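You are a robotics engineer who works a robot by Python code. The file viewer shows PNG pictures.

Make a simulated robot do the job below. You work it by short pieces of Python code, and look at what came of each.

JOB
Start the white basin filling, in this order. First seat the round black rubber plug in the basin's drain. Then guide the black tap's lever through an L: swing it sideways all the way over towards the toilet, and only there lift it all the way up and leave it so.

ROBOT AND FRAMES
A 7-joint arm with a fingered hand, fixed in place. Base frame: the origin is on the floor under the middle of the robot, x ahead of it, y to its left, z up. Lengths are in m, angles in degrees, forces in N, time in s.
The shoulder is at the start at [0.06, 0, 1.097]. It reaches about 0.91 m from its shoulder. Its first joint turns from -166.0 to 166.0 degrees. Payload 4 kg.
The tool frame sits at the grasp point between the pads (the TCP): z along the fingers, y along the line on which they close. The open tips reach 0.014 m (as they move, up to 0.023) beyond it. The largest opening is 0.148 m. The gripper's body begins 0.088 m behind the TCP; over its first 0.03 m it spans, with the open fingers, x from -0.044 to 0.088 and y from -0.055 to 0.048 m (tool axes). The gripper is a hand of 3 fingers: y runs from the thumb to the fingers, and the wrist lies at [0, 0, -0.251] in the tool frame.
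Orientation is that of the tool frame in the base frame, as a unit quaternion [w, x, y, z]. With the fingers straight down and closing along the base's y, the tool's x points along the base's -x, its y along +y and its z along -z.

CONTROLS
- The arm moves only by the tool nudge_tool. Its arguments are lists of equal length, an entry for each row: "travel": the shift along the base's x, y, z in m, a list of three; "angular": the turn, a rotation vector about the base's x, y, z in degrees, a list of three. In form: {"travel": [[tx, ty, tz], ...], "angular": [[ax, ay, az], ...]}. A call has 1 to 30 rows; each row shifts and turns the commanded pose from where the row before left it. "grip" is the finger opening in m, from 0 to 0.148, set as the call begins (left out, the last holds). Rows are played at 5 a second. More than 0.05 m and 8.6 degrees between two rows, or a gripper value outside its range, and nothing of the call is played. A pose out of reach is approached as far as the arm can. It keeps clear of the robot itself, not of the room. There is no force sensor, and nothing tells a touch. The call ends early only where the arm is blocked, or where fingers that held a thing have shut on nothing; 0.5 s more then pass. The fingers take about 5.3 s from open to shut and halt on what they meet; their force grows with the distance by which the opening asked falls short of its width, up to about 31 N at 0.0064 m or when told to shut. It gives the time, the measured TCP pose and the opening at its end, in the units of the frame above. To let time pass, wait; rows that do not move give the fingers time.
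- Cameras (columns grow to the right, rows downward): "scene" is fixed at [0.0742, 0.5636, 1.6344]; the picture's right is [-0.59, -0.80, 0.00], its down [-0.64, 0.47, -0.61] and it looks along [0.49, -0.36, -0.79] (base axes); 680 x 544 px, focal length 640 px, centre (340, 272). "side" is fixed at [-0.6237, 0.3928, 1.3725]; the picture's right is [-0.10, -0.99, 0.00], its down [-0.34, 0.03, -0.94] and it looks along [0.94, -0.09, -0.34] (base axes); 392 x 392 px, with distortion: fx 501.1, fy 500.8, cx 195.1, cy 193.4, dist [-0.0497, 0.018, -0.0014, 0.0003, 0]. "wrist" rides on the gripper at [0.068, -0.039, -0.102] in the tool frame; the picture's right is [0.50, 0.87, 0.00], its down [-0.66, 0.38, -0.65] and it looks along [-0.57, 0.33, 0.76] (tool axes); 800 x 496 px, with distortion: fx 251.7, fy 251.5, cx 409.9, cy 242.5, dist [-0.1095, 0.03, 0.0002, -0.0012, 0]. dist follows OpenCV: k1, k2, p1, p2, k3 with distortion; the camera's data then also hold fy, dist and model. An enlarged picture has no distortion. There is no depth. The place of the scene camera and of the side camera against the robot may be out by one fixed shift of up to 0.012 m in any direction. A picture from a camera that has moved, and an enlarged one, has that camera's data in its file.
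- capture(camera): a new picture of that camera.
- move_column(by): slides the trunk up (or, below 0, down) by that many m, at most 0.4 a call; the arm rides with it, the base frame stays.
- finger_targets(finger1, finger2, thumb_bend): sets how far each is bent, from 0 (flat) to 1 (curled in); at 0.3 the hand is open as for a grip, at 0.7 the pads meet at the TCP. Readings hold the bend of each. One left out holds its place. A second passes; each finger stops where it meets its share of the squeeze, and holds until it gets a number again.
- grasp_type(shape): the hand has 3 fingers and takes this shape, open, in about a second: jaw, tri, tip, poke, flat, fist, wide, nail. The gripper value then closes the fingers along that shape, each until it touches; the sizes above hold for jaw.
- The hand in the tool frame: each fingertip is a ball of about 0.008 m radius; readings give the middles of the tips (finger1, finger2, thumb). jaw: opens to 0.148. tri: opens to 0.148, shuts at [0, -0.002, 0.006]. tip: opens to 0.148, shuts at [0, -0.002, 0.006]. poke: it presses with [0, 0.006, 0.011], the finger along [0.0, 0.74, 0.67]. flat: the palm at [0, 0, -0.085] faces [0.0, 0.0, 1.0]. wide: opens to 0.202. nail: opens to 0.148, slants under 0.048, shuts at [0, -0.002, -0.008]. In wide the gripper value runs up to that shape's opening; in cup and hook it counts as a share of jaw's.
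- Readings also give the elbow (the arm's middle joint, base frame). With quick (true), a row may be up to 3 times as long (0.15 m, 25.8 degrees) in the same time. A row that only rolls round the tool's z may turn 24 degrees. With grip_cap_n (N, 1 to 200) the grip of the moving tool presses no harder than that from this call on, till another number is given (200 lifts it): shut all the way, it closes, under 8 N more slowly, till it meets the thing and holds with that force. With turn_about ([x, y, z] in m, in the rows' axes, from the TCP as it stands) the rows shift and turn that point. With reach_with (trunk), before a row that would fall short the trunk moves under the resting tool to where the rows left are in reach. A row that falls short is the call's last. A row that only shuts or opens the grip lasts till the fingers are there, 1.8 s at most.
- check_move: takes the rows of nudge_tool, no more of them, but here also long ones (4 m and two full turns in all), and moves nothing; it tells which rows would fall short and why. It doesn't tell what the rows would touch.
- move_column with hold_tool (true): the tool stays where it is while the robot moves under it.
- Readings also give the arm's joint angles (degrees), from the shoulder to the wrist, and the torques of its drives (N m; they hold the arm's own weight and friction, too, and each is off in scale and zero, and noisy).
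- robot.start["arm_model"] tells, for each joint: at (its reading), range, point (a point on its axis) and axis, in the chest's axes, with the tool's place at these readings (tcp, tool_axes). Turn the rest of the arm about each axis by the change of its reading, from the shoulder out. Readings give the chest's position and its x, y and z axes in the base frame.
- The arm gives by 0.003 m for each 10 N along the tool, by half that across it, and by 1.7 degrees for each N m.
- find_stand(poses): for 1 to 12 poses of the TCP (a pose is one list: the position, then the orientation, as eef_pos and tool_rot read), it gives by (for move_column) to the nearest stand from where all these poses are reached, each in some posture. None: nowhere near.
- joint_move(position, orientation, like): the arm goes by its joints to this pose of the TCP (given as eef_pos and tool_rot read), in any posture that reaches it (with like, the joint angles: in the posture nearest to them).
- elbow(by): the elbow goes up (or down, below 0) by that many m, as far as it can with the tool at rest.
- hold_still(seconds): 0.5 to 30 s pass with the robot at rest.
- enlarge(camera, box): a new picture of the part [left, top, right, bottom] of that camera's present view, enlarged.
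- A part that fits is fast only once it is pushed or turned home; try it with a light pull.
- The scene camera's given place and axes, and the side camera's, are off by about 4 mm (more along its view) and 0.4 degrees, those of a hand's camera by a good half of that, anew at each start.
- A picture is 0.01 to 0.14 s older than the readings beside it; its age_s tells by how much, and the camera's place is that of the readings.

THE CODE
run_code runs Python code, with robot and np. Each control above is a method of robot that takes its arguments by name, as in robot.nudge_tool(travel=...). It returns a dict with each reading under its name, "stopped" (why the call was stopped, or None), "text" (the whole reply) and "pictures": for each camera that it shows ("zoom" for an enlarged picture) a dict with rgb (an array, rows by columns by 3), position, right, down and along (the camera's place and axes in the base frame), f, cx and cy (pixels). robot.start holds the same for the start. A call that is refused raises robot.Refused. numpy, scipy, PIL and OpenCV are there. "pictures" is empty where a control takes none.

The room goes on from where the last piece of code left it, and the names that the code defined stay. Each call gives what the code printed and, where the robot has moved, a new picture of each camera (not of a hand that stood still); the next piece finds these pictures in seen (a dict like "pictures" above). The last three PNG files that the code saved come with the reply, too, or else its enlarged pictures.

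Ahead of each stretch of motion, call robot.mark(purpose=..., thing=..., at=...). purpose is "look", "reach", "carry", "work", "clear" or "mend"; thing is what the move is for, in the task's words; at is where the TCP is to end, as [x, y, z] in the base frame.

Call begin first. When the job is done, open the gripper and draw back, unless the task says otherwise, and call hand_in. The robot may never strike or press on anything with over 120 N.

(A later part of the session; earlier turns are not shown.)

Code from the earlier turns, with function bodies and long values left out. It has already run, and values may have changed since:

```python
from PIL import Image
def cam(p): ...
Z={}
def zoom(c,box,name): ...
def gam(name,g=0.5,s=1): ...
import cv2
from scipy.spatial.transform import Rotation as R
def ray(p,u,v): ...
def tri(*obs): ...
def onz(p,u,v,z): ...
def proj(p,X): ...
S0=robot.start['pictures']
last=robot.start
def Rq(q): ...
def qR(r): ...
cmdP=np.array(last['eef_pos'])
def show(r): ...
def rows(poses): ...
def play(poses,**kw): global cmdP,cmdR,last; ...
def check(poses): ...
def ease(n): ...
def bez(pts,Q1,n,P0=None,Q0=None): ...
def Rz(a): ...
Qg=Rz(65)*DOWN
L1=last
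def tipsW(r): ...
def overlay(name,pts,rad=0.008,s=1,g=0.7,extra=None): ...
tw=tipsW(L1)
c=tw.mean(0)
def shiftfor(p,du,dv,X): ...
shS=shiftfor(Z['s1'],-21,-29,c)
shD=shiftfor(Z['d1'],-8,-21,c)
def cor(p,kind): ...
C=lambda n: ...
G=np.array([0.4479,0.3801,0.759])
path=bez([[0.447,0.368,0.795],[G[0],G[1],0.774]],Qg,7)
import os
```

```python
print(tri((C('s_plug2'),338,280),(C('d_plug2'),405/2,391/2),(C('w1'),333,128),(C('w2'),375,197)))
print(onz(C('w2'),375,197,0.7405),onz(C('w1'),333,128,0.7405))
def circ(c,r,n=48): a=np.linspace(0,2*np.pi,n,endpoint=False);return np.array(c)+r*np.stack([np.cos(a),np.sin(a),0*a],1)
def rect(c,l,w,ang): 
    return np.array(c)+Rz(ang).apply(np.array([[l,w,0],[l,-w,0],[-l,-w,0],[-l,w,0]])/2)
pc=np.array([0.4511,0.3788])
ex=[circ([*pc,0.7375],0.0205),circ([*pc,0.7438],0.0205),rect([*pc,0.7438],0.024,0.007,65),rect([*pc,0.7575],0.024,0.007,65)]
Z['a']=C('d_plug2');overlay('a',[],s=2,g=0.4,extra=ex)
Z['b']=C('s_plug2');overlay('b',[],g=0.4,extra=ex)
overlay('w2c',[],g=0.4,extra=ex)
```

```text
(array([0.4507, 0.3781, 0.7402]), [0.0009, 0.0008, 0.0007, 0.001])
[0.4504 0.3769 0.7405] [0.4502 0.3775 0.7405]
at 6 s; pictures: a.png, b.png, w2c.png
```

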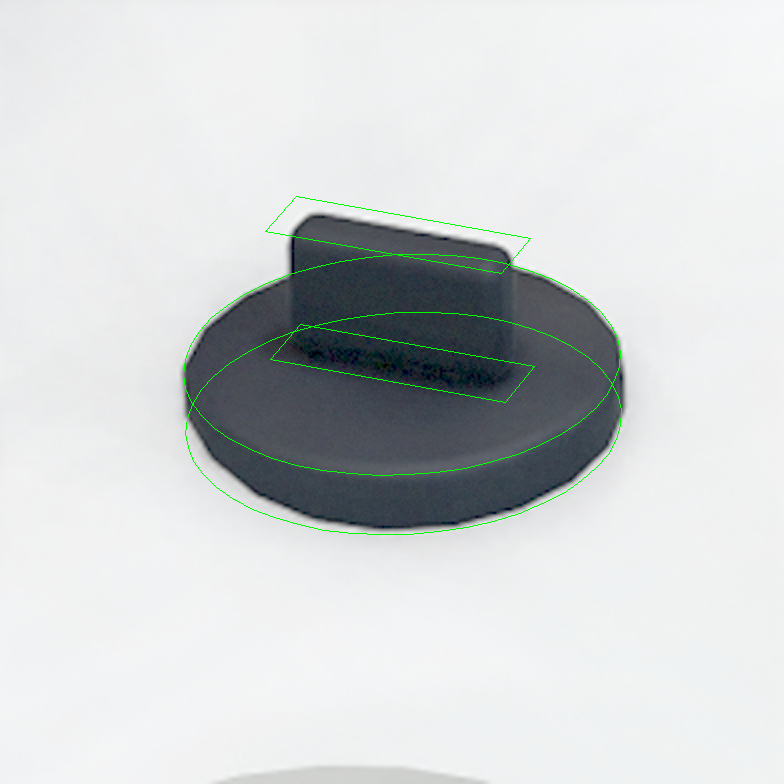

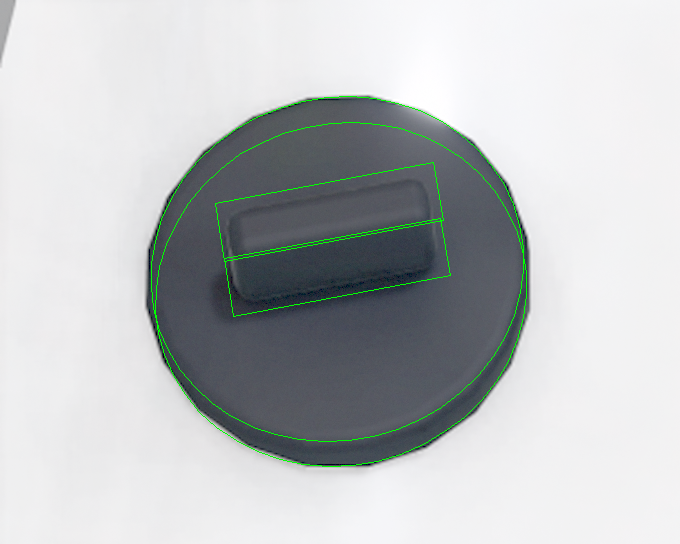

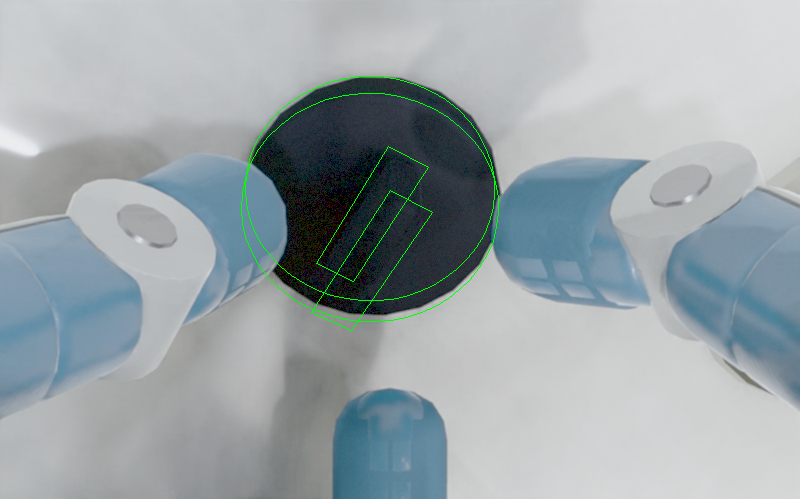

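```python
G=np.array([0.4477,0.3793,0.7592])
robot.mark(purpose='reach',thing='round black rubber plug',at=G.tolist())
play(bez([G],Qg,3),grip=0.026)
play([(G,Qg)],grip=0.0,grip_cap_n=15)
L3=last
def views(tag,sb,db,wb,extra=None,tips=True,g=0.5):
    for k,c,b,s in [('s','scene',sb,1),('d','side',db,2),('w','wrist',wb,1)]:
        if b is None: continue
        p=robot.enlarge(camera=c,box=b)['pictures']['zoom'];Z[k+tag]=p;Z[k+tag+'c']=cor(p,k)
        overlay(k+tag+'c',tipsW(last) if tips else [],s=s,g=g,extra=extra)
views('3',[255,390,325,446],[130,255,180,305],[340,150,490,270],extra=ex[:2],tips=False)
```

```text
stopped None
time 7.3
eef_pos [0.4481, 0.378, 0.7592]
tool_rot [-0.002, -0.537, 0.843, 0.0]
gripper_width 0.025
bend [0.67, 0.67, 0.63]
fingertips [[0.0129, 0.0076, 0.0045], [-0.0133, 0.0069, 0.0043], [0.0002, -0.0172, 0.0034]]
joint angles [-34.3, 60.6, 15.4, 81.0, -20.4, 41.3, -97.2]
joint torques [-0.15, -19.9, 1.17, -4.29, -0.1, -0.1, 0.0]
elbow [0.3083, 0.1846, 1.2312]
chest position [-0.0003, 0.0005, 1.0974]
cmd [0.4477 0.3793 0.7592] err [ 0.0004 -0.0013  0.    ] [-0.1232  0.1934 -0.0049]
stopped None
time 8.7
eef_pos [0.4485, 0.3776, 0.7585]
tool_rot [-0.002, -0.537, 0.843, 0.0]
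gripper_width 0.0091
bend [0.71, 0.71, 0.67]
fingertips [[0.0062, 0.0058, 0.0033], [-0.0066, 0.0053, 0.0037], [-0.0005, -0.0112, 0.0049]]
joint angles [-34.4, 60.7, 15.4, 80.9, -20.4, 41.3, -97.2]
joint torques [-0.3, -20.26, 1.43, -4.26, -0.05, 0.04, -0.09]
elbow [0.3125, 0.1822, 1.2318]
chest position [-0.0002, 0.0005, 1.0974]
cmd [0.4477 0.3793 0.7592] err [ 0.0008 -0.0017 -0.0007] [-0.1232  0.1934 -0.0049]
at 9 s; pictures: scene, wrist, side, s3c.png, d3c.png, w3c.png
```

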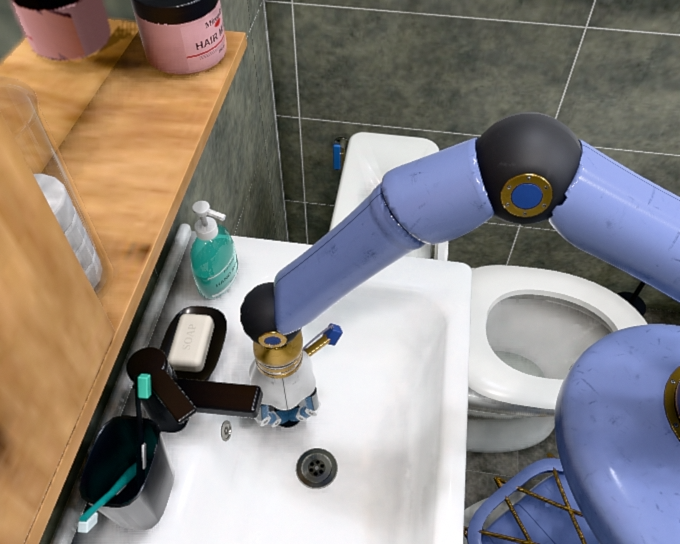

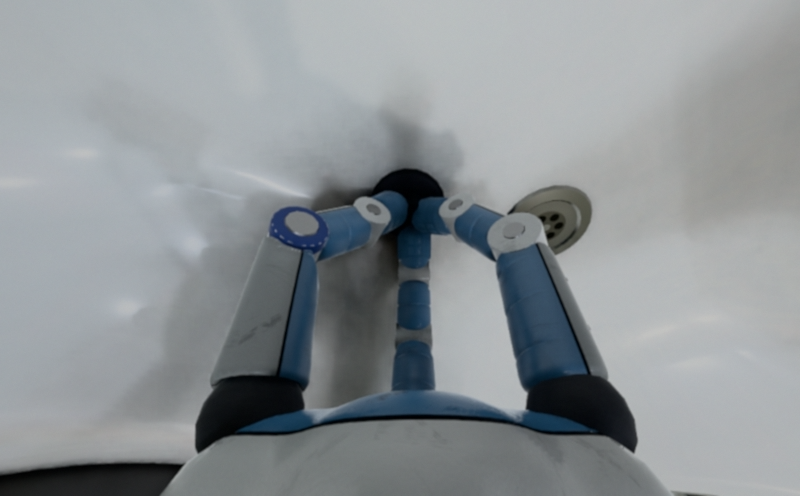

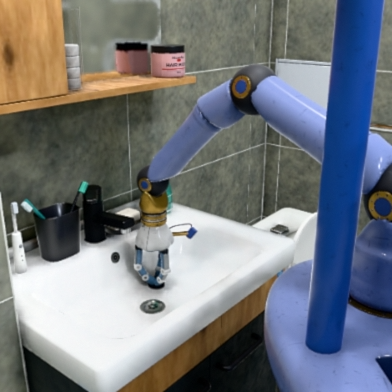

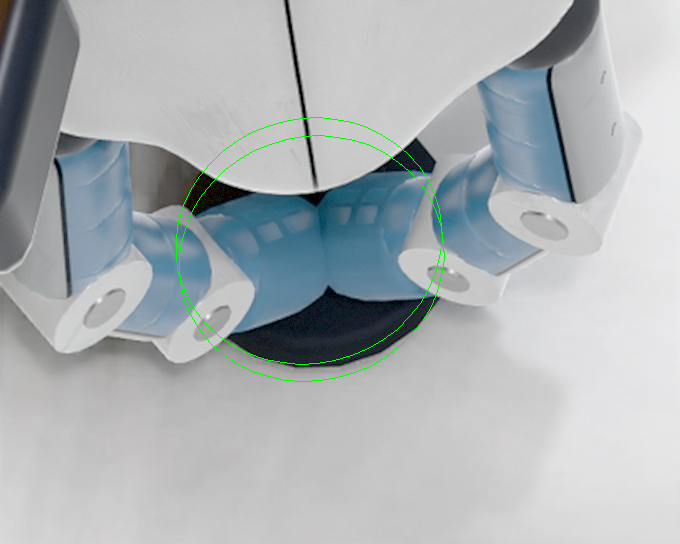

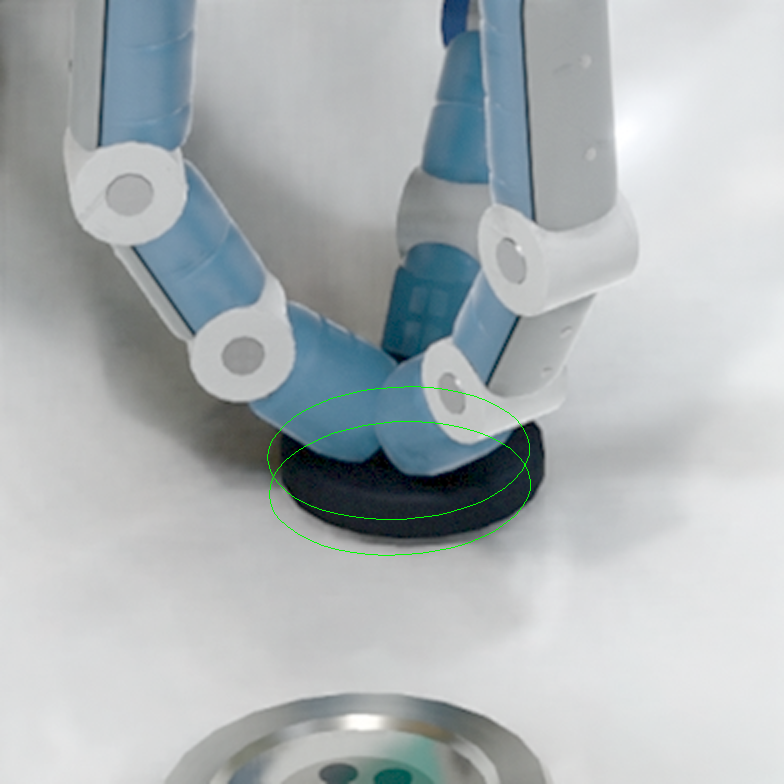

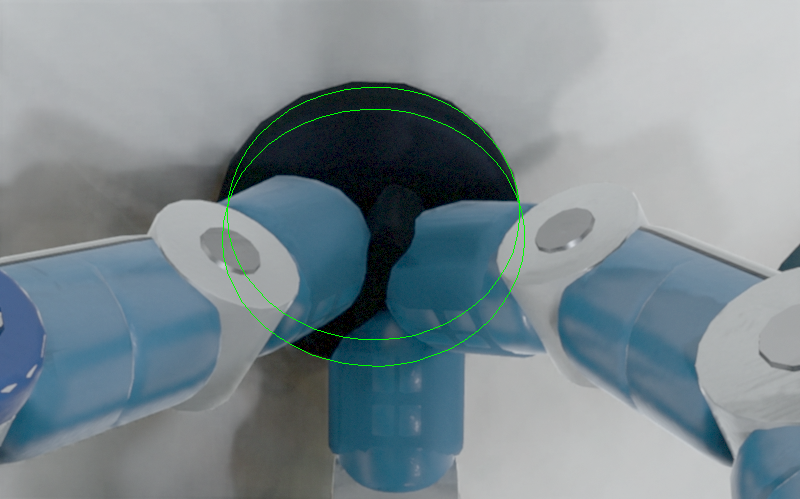

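```python
D=np.array([0.3597,0.3882,0.7382])
H=np.array([0.3568,0.3890,0.769])
robot.mark(purpose='carry',thing='round black rubber plug',at=[0.357,0.389,0.758])
path=bez([[0.4477,0.372,0.785],[0.42,0.335,0.778],[0.362,0.365,0.782],H],Qg,12)
print(min(np.linalg.norm(p[:2]-[0.4173,0.4242]) for p,_ in path))
play(path)
L4=last
exD=[circ(D,0.0215),circ(D,0.031)]
views('4',[280,435,355,495],[125,275,180,330],[330,135,500,275],extra=exD,tips=False)
```

```text
0.05514529283175575
stopped None
time 11.5
eef_pos [0.3565, 0.3871, 0.7703]
tool_rot [-0.002, -0.537, 0.843, -0.001]
gripper_width 0.0091
bend [0.71, 0.71, 0.67]
fingertips [[0.0062, 0.0058, 0.0033], [-0.0066, 0.0053, 0.0037], [-0.0005, -0.0112, 0.0049]]
joint angles [-41.8, 53.1, 14.5, 96.1, -21.0, 33.7, -86.5]
joint torques [0.16, -18.56, 1.79, -3.42, -0.01, -0.02, -0.09]
elbow [0.2726, 0.1982, 1.2736]
chest position [-0.0002, 0.0005, 1.0974]
cmd [0.3568 0.389  0.769 ] err [-0.0003 -0.0019  0.0013] [-0.2199  0.1318 -0.0049]
at 12 s; pictures: scene, wrist, side, s4c.png, d4c.png, w4c.png
```

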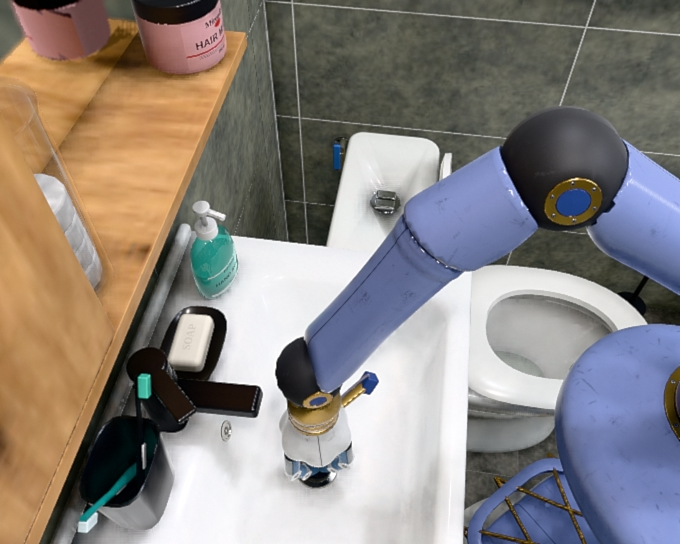

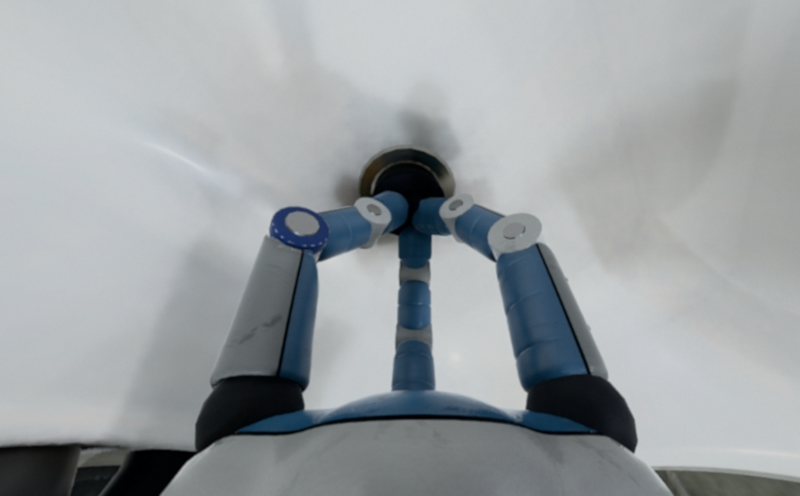

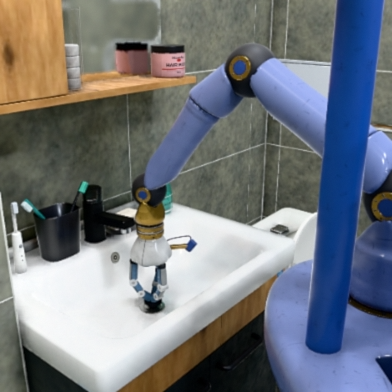

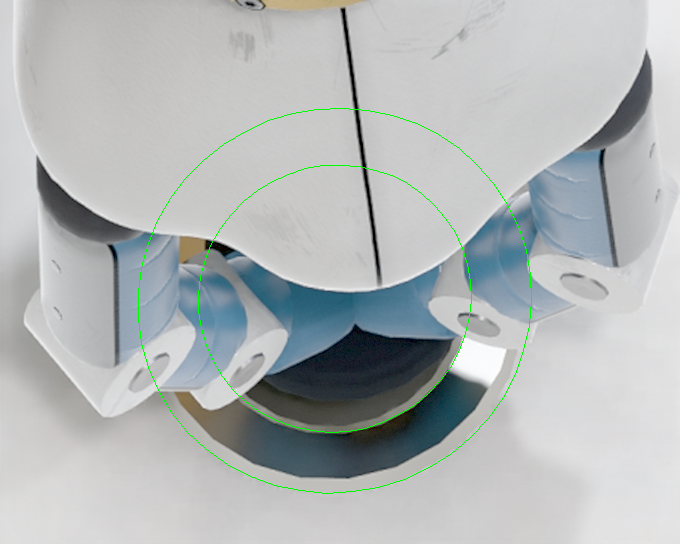

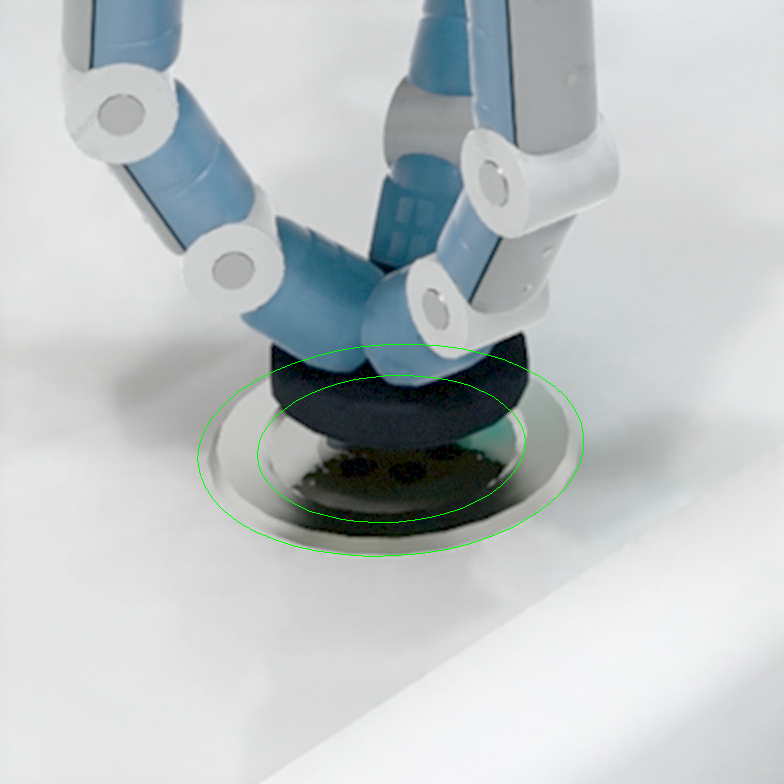

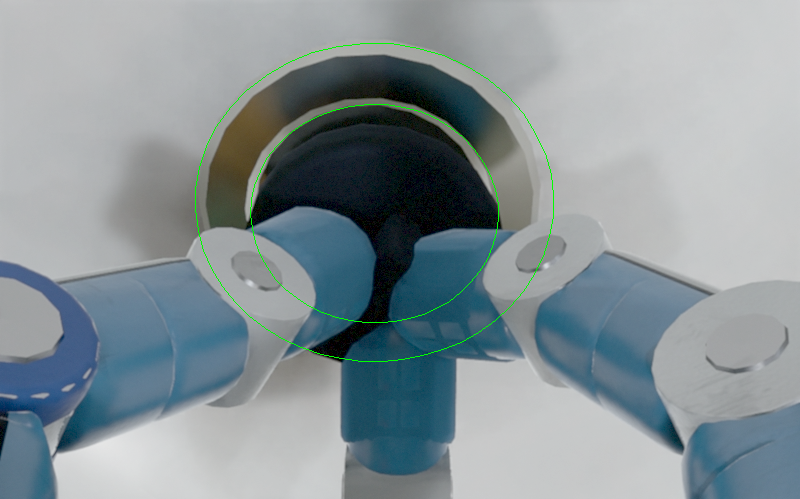

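```python
from scipy.optimize import least_squares
obs={'s4c':[(267,380),(300,394),(335,400),(375,394),(410,378),(440,352),(205,245)],
     'd4c':[(x/2,y/2) for x,y in [(270,360),(271,385),(285,411),(320,434),(385,447),(440,443),(495,419),(528,375),(528,350)]],
     'w4c':[(375,123),(335,130),(290,156),(258,197),(415,129),(460,156),(490,195),(501,225),(249,225)]}
def plugpts(x):
    Q=R.from_rotvec([x[3],x[4],0])
    return np.array(x[:3])+Q.apply(np.vstack([circ([0,0,0],0.0198,96),circ([0,0,0.0015],0.0207,96),circ([0,0,0.005],0.0207,96),circ([0,0,0.006],0.0198,96)]))
def res(x,obs):
    out=[]
    for k,pts in obs.items():
        p=Z[k];h=cv2.convexHull(proj(p,plugpts(x)).astype(np.float32)*10);d=(x[:3]-p['position'])@p['along']
        out+=[cv2.pointPolygonTest(h,(u*10.,v*10.),True)/10*d/p['f']*1000 for u,v in pts]
    return np.array(out+[x[3]*3,x[4]*3])
def fit(obs,x0):
    f=least_squares(lambda y:res(np.array(x0)+(y-1)*[.01,.01,.01,.3,.3],obs),np.ones(5),diff_step=0.01)
    x=np.array(x0)+(f.x-1)*[.01,.01,.01,.3,.3];print(x[:3],np.degrees(x[3:]),f.fun.round(2));return x
x4=fit(obs,[0.3597,0.3868,0.7495,0,0])
print(D-x4[:3])
```

```text
[0.3587 0.3866 0.7482] [0.8258 7.3712] [-1.01 -1.1  -1.32 -1.16 -0.89 -0.46 -0.95 -0.34  0.26  1.03  0.91  0.42
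  0.34  1.1   0.06 -0.55 -0.92 -0.59 -0.2  -0.48 -0.95 -0.26  0.42  0.66
 -0.41  0.04  0.39]
[ 0.001   0.0016 -0.01  ]
at 12 s; pictures: none, as the robot has not moved
```

```python
from scipy.spatial import ConvexHull
def res(x,obs):
    out=[]
    for k,pts in obs.items():
        p=Z[k];h=ConvexHull(proj(p,plugpts(x)));d=(x[:3]-p['position'])@p['along']
        out+=[(h.equations@[u,v,1]).max()*d/p['f']*1000 for u,v in pts]
    return np.array(out+[x[3]*1,x[4]*1])
def fit(obs,x0):
    f=least_squares(lambda y:res(np.array(x0)+(y-1)*[.01,.01,.01,.3,.3],obs),np.ones(5),diff_step=1e-3)
    x=np.array(x0)+(f.x-1)*[.01,.01,.01,.3,.3];print(x[:3],np.degrees(x[3:]),f.fun.round(2));return x
x4=fit(obs,[0.3597,0.3868,0.7495,0,0])
pp=plugpts(x4);e=[pp[:96],pp[192:288]]
overlay('s4c',[],g=0.4,extra=e);overlay('d4c',[],s=2,g=0.4,extra=e);overlay('w4c',[],g=0.4,extra=e)
```

```text
[0.3587 0.3866 0.7482] [0.8227 7.5462] [ 1.    1.1   1.32  1.17  0.9   0.46  0.96  0.36 -0.26 -1.04 -0.9  -0.4
 -0.32 -1.1  -0.06  0.56  0.91  0.58  0.19  0.48  0.94  0.26 -0.42 -0.66
  0.43  0.01  0.13]
at 12 s; pictures: s4c.png, d4c.png, w4c.png
```

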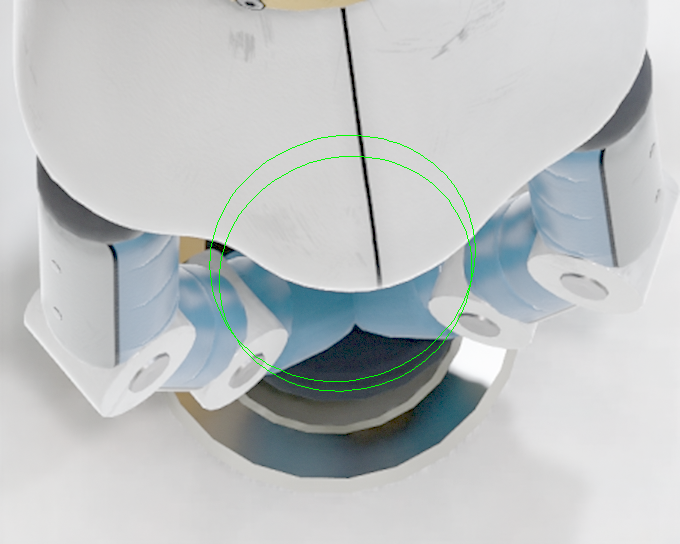

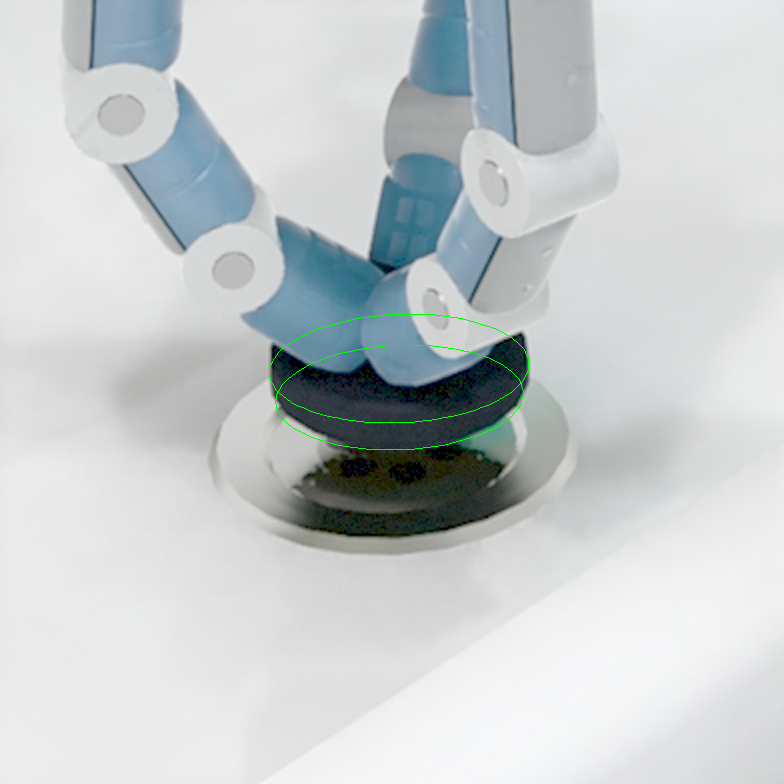

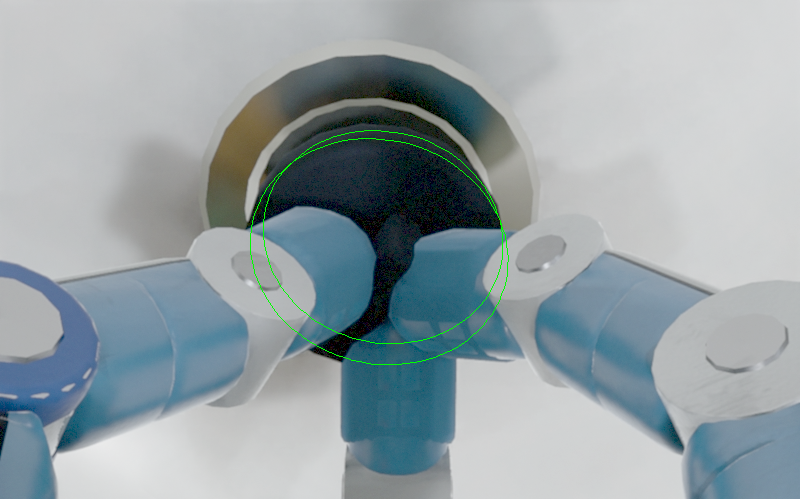

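```python
ring={'s4c':[(335,490),(517,350),(250,472),(425,468)],
      'd4c':[(x/2,y/2) for x,y in [(209,458),(577,448),(385,553),(240,510)]],
      'w4c':[(200,190),(541,190),(372,39),(290,56),(455,56)]}
Zb=dict(Z)
for k,pts in ring.items():
    p=Zb[k]
    def rr(y):
        q=dict(p);q['position']=p['position']+(p['right']*y[0]+p['down']*y[1])/1000
        h=ConvexHull(proj(q,circ([D[0],D[1],0.7375],0.030,96)));return [(h.equations@[u,v,1]).max() for u,v in pts]
    f=least_squares(rr,[0.1,0.1],diff_step=1e-2);print(k,f.x,f.fun)
    q=dict(p);q['position']=p['position']+(p['right']*f.x[0]+p['down']*f.x[1])/1000;Z[k+'r']=q
x4=fit({k+'r':v for k,v in obs.items()},[0.3597,0.3868,0.7495,0,0]);print(D-x4[:3])
```

```text
s4c [-0.026  -0.4382] [-0.4118 -1.07   -0.7709  1.5393]
d4c [-0.546  0.821] [-0.8724 -1.6438  1.0879 -1.1697]
w4c [0.5238 1.497 ] [-1.8542 -2.8766 -1.0684 -0.4167  1.6651]
[0.3589 0.3873 0.7493] [1.941  2.5641] [ 0.23  0.22  0.38  0.25  0.11 -0.03  0.44 -0.27 -0.32 -0.17 -0.1  -0.03
 -0.01 -0.46  0.09  0.15  0.45  0.15 -0.29 -0.19  0.44 -0.12 -0.44 -0.31
 -0.21  0.03  0.04]
[ 0.0008  0.0009 -0.0111]
at 12 s; pictures: none, as the robot has not moved
```

```python
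robot.mark(purpose='carry',thing='round black rubber plug',at=[0.3573,0.388,0.758])
b=cmdP.copy()
play([(b+[0.0008,0.001,-0.004],Qg),(b+[0.0008,0.001,-0.0075],Qg),(b+[0.0008,0.001,-0.010],Qg),(b+[0.0008,0.001,-0.012],Qg)])
L5=last
e=[circ([D[0],D[1],0.7382],0.0198),circ([D[0],D[1],0.7432],0.0207)]
views('5',[280,435,355,495],[125,275,180,330],[330,135,500,275],extra=None,tips=False)
```

```text
stopped None
time 12.8
eef_pos [0.3583, 0.3911, 0.7578]
tool_rot [-0.001, -0.537, 0.843, -0.001]
gripper_width 0.0091
bend [0.71, 0.71, 0.67]
fingertips [[0.0062, 0.0058, 0.0033], [-0.0066, 0.0053, 0.0037], [-0.0005, -0.0112, 0.0049]]
joint angles [-42.2, 54.7, 14.2, 95.3, -21.4, 32.9, -86.2]
joint torques [-0.62, -19.08, 0.93, -2.82, -0.1, 0.1, -0.03]
elbow [0.2729, 0.207, 1.2628]
chest position [-0.0002, 0.0005, 1.0974]
cmd [0.3576 0.39   0.757 ] err [0.0007 0.0011 0.0008] [-0.1583  0.0351 -0.0049]
at 13 s; pictures: scene, wrist, side, s5c.png, d5c.png, w5c.png
```

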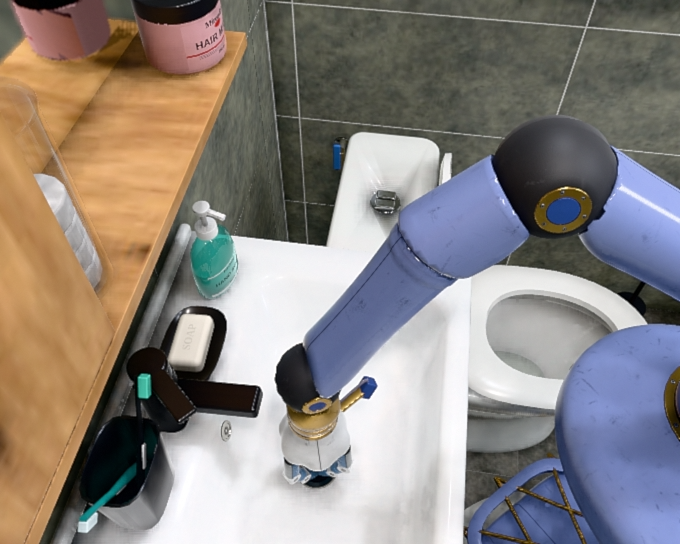

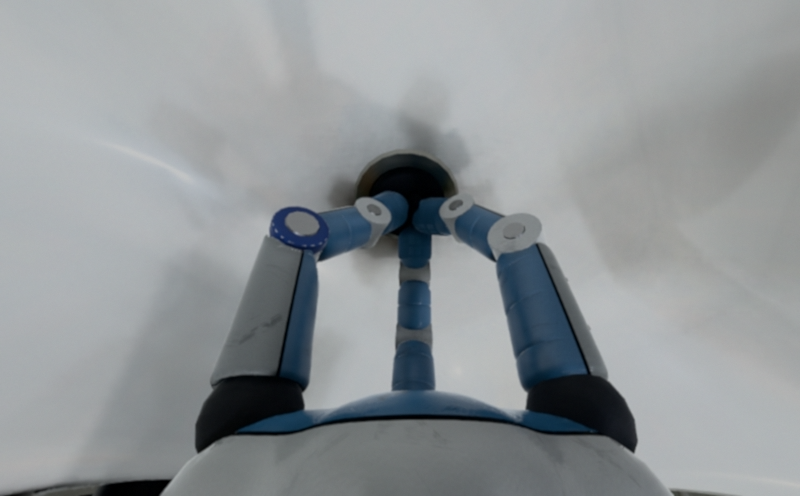

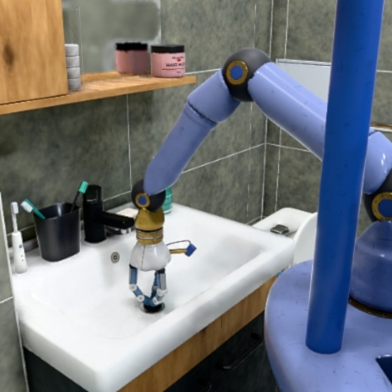

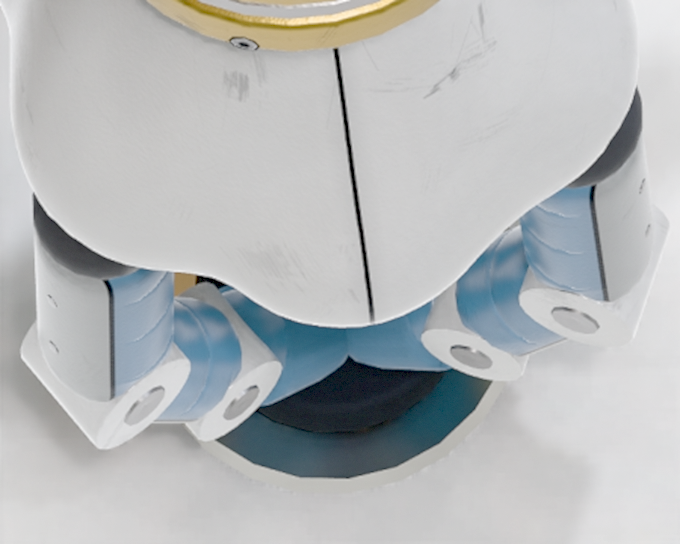

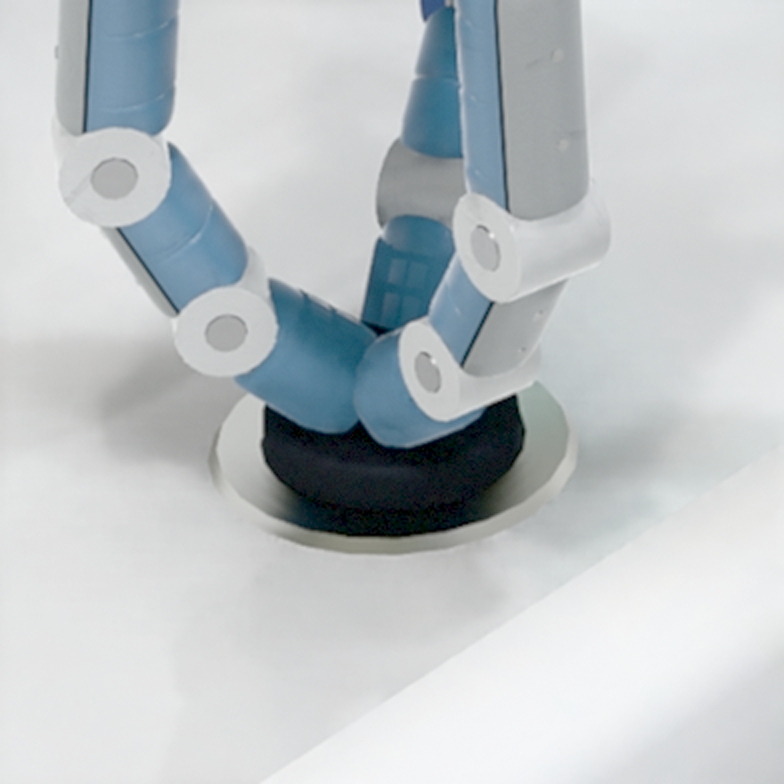

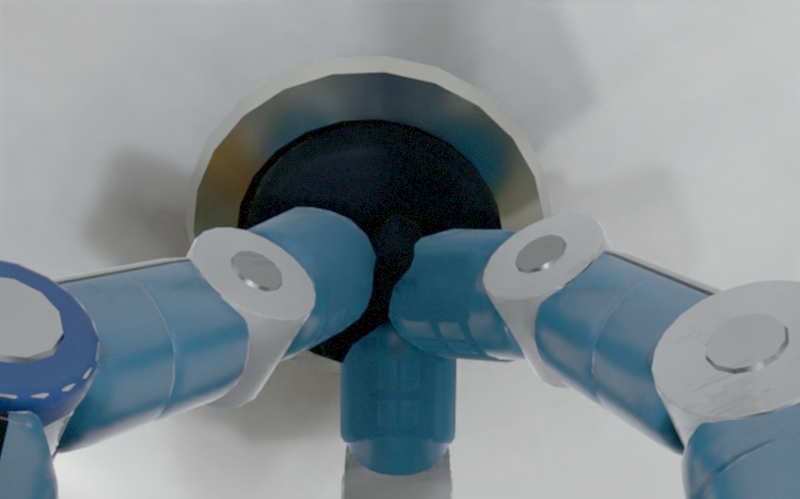

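```python
robot.mark(purpose='work',thing='round black rubber plug',at=[0.3576,0.39,0.752])
b=cmdP.copy()
play([(b+[0,0,-0.002],Qg),(b+[0,0,-0.004],Qg),(b+[0,0,-0.0055],Qg)])
L6=last
views('6',[280,435,355,495],[125,275,180,330],[330,135,500,275],extra=None,tips=False)
```

```text
stopped None
time 13.5
eef_pos [0.3586, 0.388, 0.7568]
tool_rot [0.0, -0.537, 0.844, 0.0]
gripper_width 0.0099
bend [0.71, 0.71, 0.67]
fingertips [[0.006, 0.0065, 0.005], [-0.0061, 0.006, 0.0042], [-0.0004, -0.0114, 0.004]]
joint angles [-42.3, 54.9, 14.0, 95.3, -21.6, 32.4, -86.1]
joint torques [0.17, -13.56, 0.0, -0.51, -0.21, 0.33, -0.05]
elbow [0.2757, 0.2071, 1.2587]
chest position [-0.001, -0.0005, 1.0964]
cmd [0.3576 0.39   0.7515] err [ 0.001  -0.002   0.0053] [ 0.      0.     -0.0664]
at 14 s; pictures: scene, wrist, side, s6c.png, d6c.png, w6c.png
```

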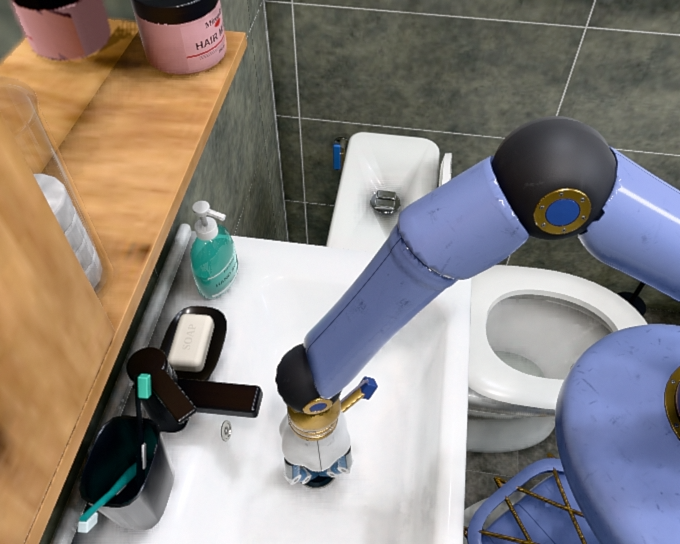

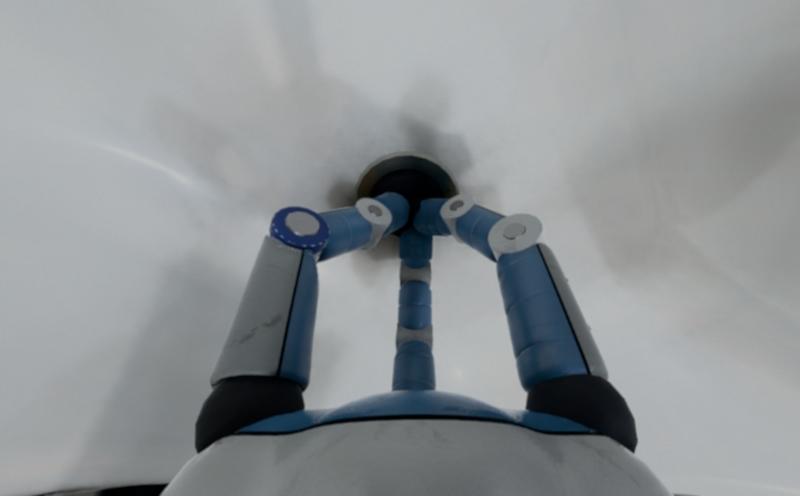

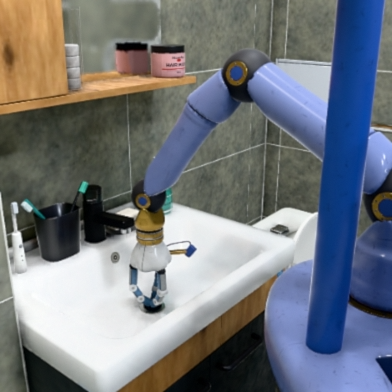

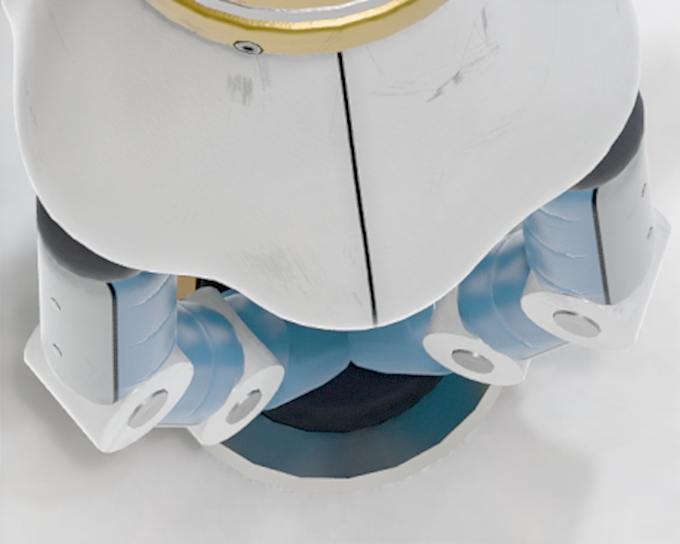

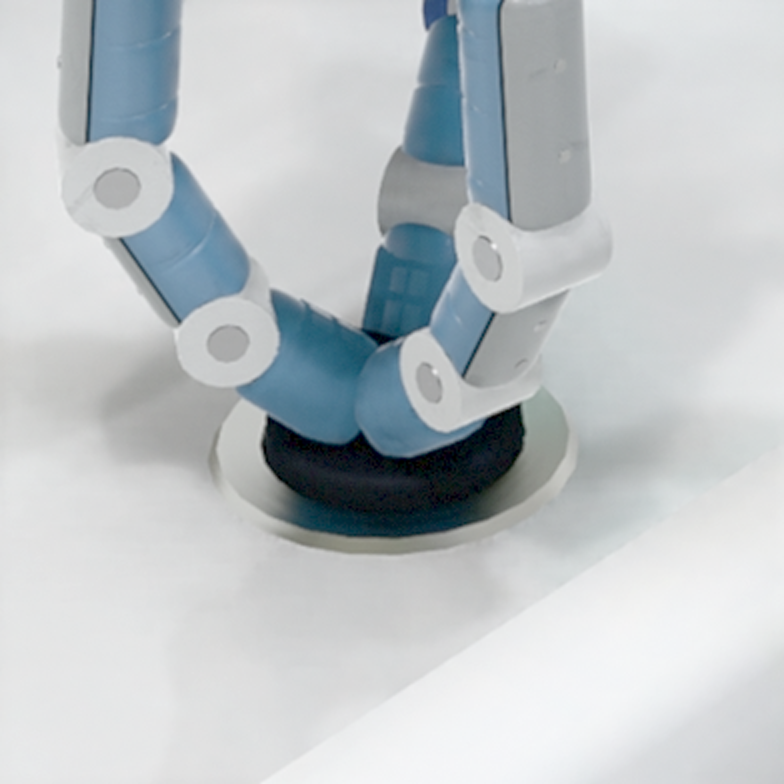

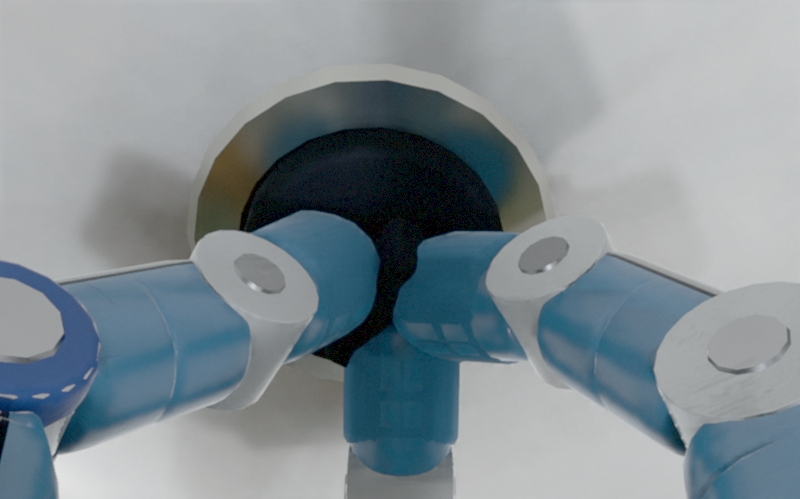

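```python
robot.mark(purpose='work',thing='round black rubber plug',at=[0.3576,0.39,0.758])
b=cmdP.copy()
play([(b+[0,0,-0.002],Qg),(b+[0,0,-0.004],Qg)])
views('7',None,[125,275,180,330],None,extra=None,tips=False)
play([(b+[0,0,0.0],Qg),(b+[0,0,0.004],Qg),(b+[0,0,0.006],Qg)])
views('8',None,[125,275,180,330],[330,135,500,275],extra=None,tips=False)
```

```text
stopped None
time 14.2
eef_pos [0.3588, 0.3879, 0.7563]
tool_rot [0.002, -0.536, 0.844, -0.001]
gripper_width 0.0099
bend [0.71, 0.71, 0.67]
fingertips [[0.006, 0.0065, 0.005], [-0.0061, 0.006, 0.0042], [0.0007, -0.0099, 0.0045]]
joint angles [-42.6, 55.0, 13.8, 95.3, -21.7, 32.3, -85.8]
joint torques [-0.72, -9.51, -0.07, 0.14, 0.04, 0.01, -0.07]
elbow [0.2729, 0.2035, 1.261]
chest position [-0.0012, -0.0009, 1.0964]
cmd [0.3576 0.39   0.7475] err [ 0.0012 -0.0021  0.0088] [ 0.0265 -0.2549 -0.1631]
stopped None
time 15.1
eef_pos [0.3569, 0.3881, 0.7569]
tool_rot [-0.001, -0.537, 0.844, 0.0]
gripper_width 0.0097
bend [0.71, 0.71, 0.67]
fingertips [[0.0057, 0.0053, 0.004], [-0.0063, 0.0058, 0.0042], [0.0005, -0.0113, 0.0053]]
joint angles [-42.2, 54.6, 14.1, 95.6, -21.6, 32.6, -86.0]
joint torques [0.25, -18.69, 1.92, -3.01, 0.06, 0.04, -0.09]
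elbow [0.2717, 0.202, 1.2647]
chest position [-0.0004, 0.0002, 1.096]
cmd [0.3576 0.39   0.7575] err [-0.0007 -0.0019 -0.0006] [-0.0615  0.0966 -0.0664]
at 15 s; pictures: scene, wrist, side, d7c.png, d8c.png, w8c.png
```

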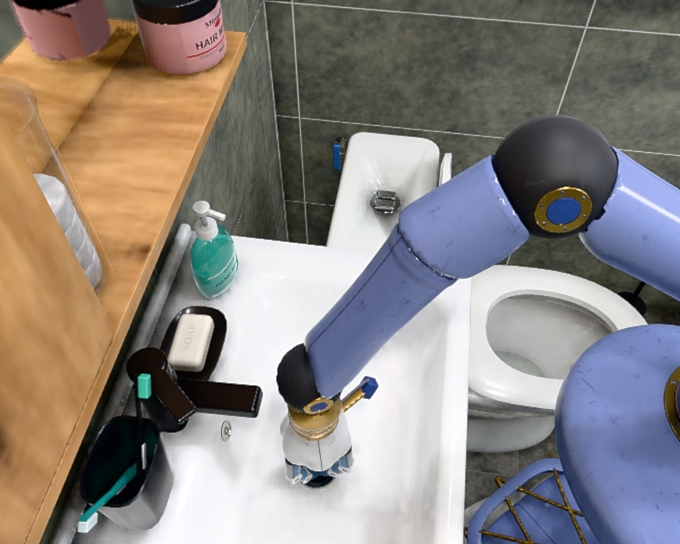

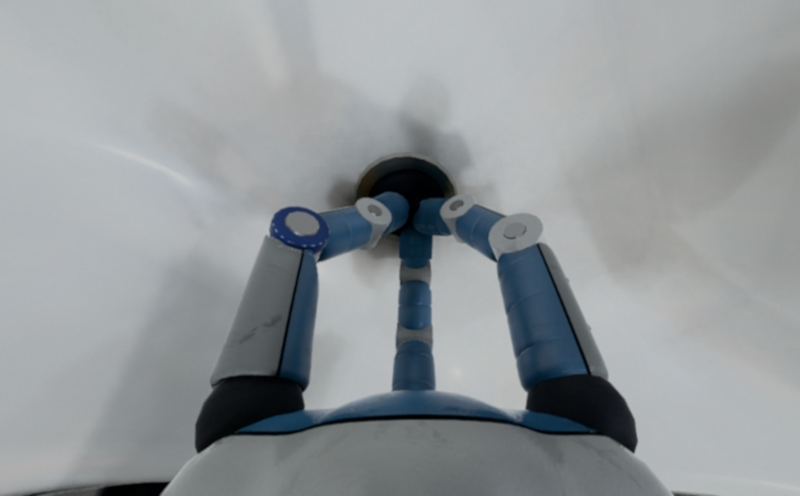

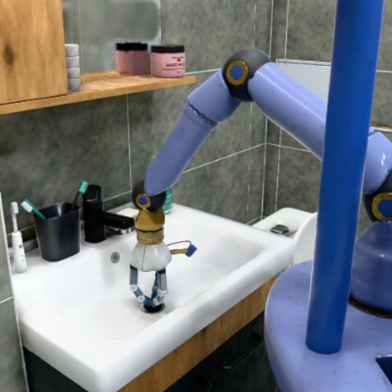

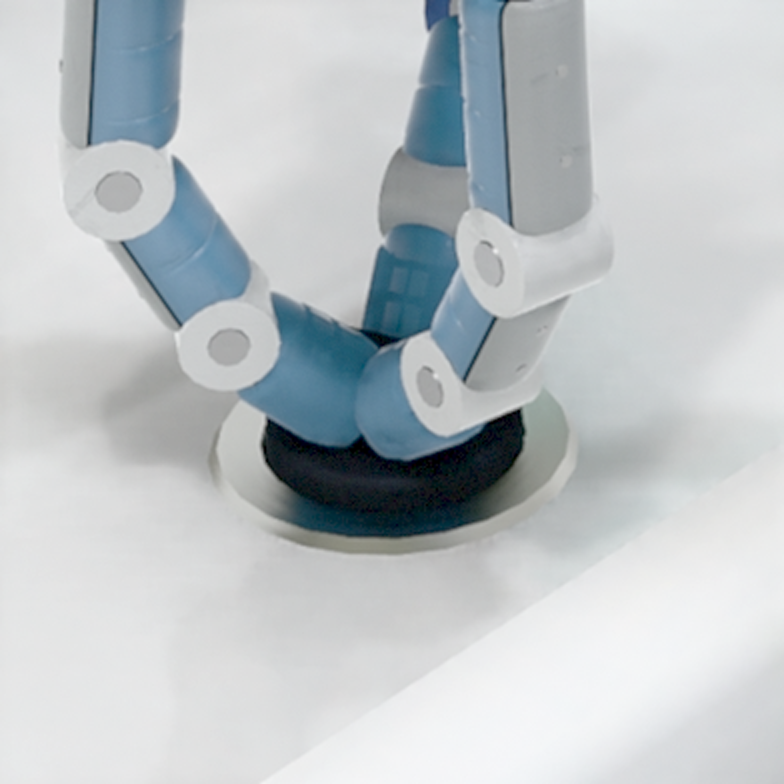

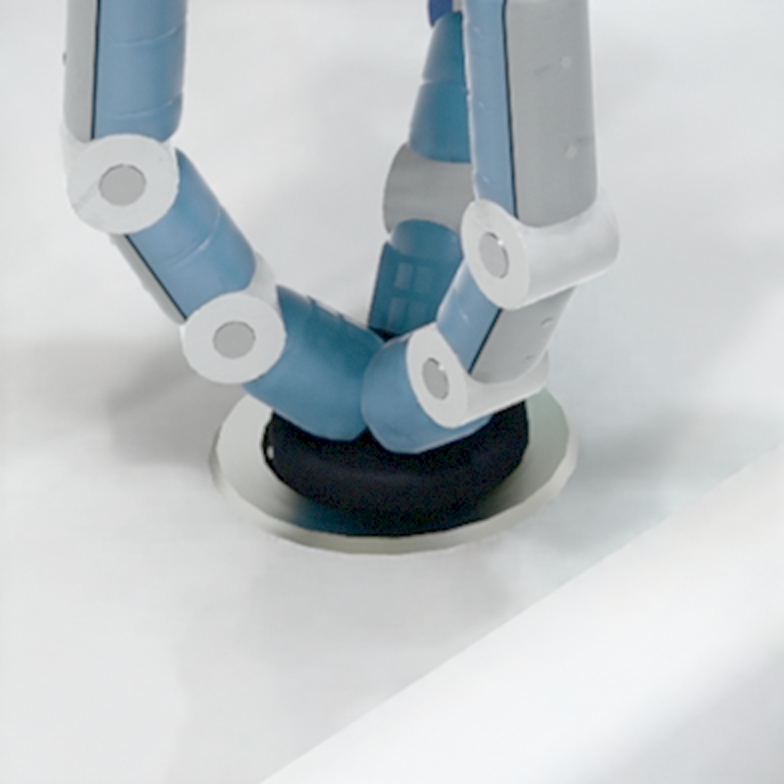

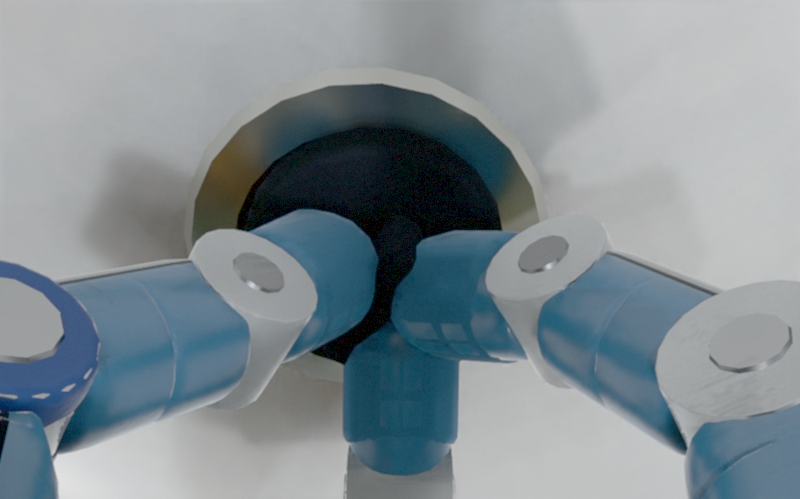

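```python
zoom('scene',[120,338,230,426],'s_lev');zoom('side',[76,178,112,214],'d_lev')
print('tipL',tri((C('s_tap'),277,410),(C('d_tap'),174/2,264/2),(C('w_tap'),551,293)))
print('tipR',tri((C('s_tap'),344,360),(C('d_tap'),282/2,260/2),(C('w_tap'),520,277)))
print('rootR',tri((C('s_tap'),216,198),(C('d_tap'),276/2,155/2),(C('w_tap'),321,392)))
print('brush',tri((C('s_tap'),136,262),(C('d_tap'),142/2,128/2),(C('w_tap'),427,420)))
sc=cor(S0['scene'],'s')
print('teal brush head',tri((sc,88,521),(C('d_all'),78/2,576/2)))
print('cup rim centre',tri((sc,120,462),(C('d_all'),161/2,590/2)))
print('cup rim front',[onz(sc,u,v,0.958) for u,v in [(158,432),(152,470),(135,500),(105,508)]])
print('el brush',tri((C('d_all'),60/2,690/2),(C('w_tap'),730,200)))
A=np.array([0.4927,0.5213])
def lever(sw,lf=0,z0=0.976,z1=0.983,r0=0.02,r1=0.084,w=0.011,hz=0.968):
    out=[]
    for z in (z0,z1):
        P=np.array([[r0,w,z-hz],[r1,w,z-hz],[r1,-w,z-hz],[r0,-w,z-hz]])
        out.append((Rz(sw)*R.from_euler('y',-lf,degrees=True)).apply(P)+[A[0],A[1],hz])
    return out
e=lever(185)+[circ([*A,0.983],0.021)]
for n,s in [('s_lev',1),('d_lev',2),('w_tap',1)]:
    Z[n+'c']=C(n);overlay(n+'c',[],s=s,g=0.5,extra=e)
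```

```text
s_lev (544, 680, 3) {'position': array([0.0742, 0.5636, 1.6344]), 'right': array([-0.5934, -0.8049,  0.    ]), 'down': array([-0.6358,  0.4688, -0.6132]), 'along': array([ 0.4936, -0.3639, -0.7899]), 'f': 3954.5, 'cx': 1360.0, 'cy': -408.0, 'age_s': 0.045}
d_lev (392, 392, 3) {'position': array([-0.6237,  0.3928,  1.3725]), 'right': array([-0.1  , -0.995,  0.   ]), 'down': array([-0.3359,  0.0338, -0.9413]), 'along': array([ 0.9366, -0.0941, -0.3376]), 'f': 5418.8, 'cx': 1291.8, 'cy': 167.4, 'age_s': 0.086}
tipL (array([0.4088, 0.525 , 0.9827]), [0.0024, 0.0021, 0.0009])
tipR (array([0.4112, 0.5034, 0.9827]), [0.0023, 0.0025, 0.0007])
rootR (array([0.4756, 0.5092, 0.9837]), [0.0024, 0.0017, 0.0014])
brush (array([0.4621, 0.5367, 0.9965]), [0.0029, 0.0027, 0.0015])
teal brush head (array([0.3663, 0.6444, 0.9911]), [0.0031, 0.0031])
cup rim centre (array([0.4212, 0.596 , 0.9558]), [0.0034, 0.0034])
cup rim front [array([0.4261, 0.5505, 0.958 ]), array([0.3907, 0.5753, 0.958 ]), array([0.3721, 0.6039, 0.958 ]), array([0.3829, 0.6325, 0.958 ])]
el brush (array([0.335 , 0.6566, 0.9141]), [0.0009, 0.0009])
at 15 s; pictures: s_levc.png, d_levc.png, w_tapc.png
```

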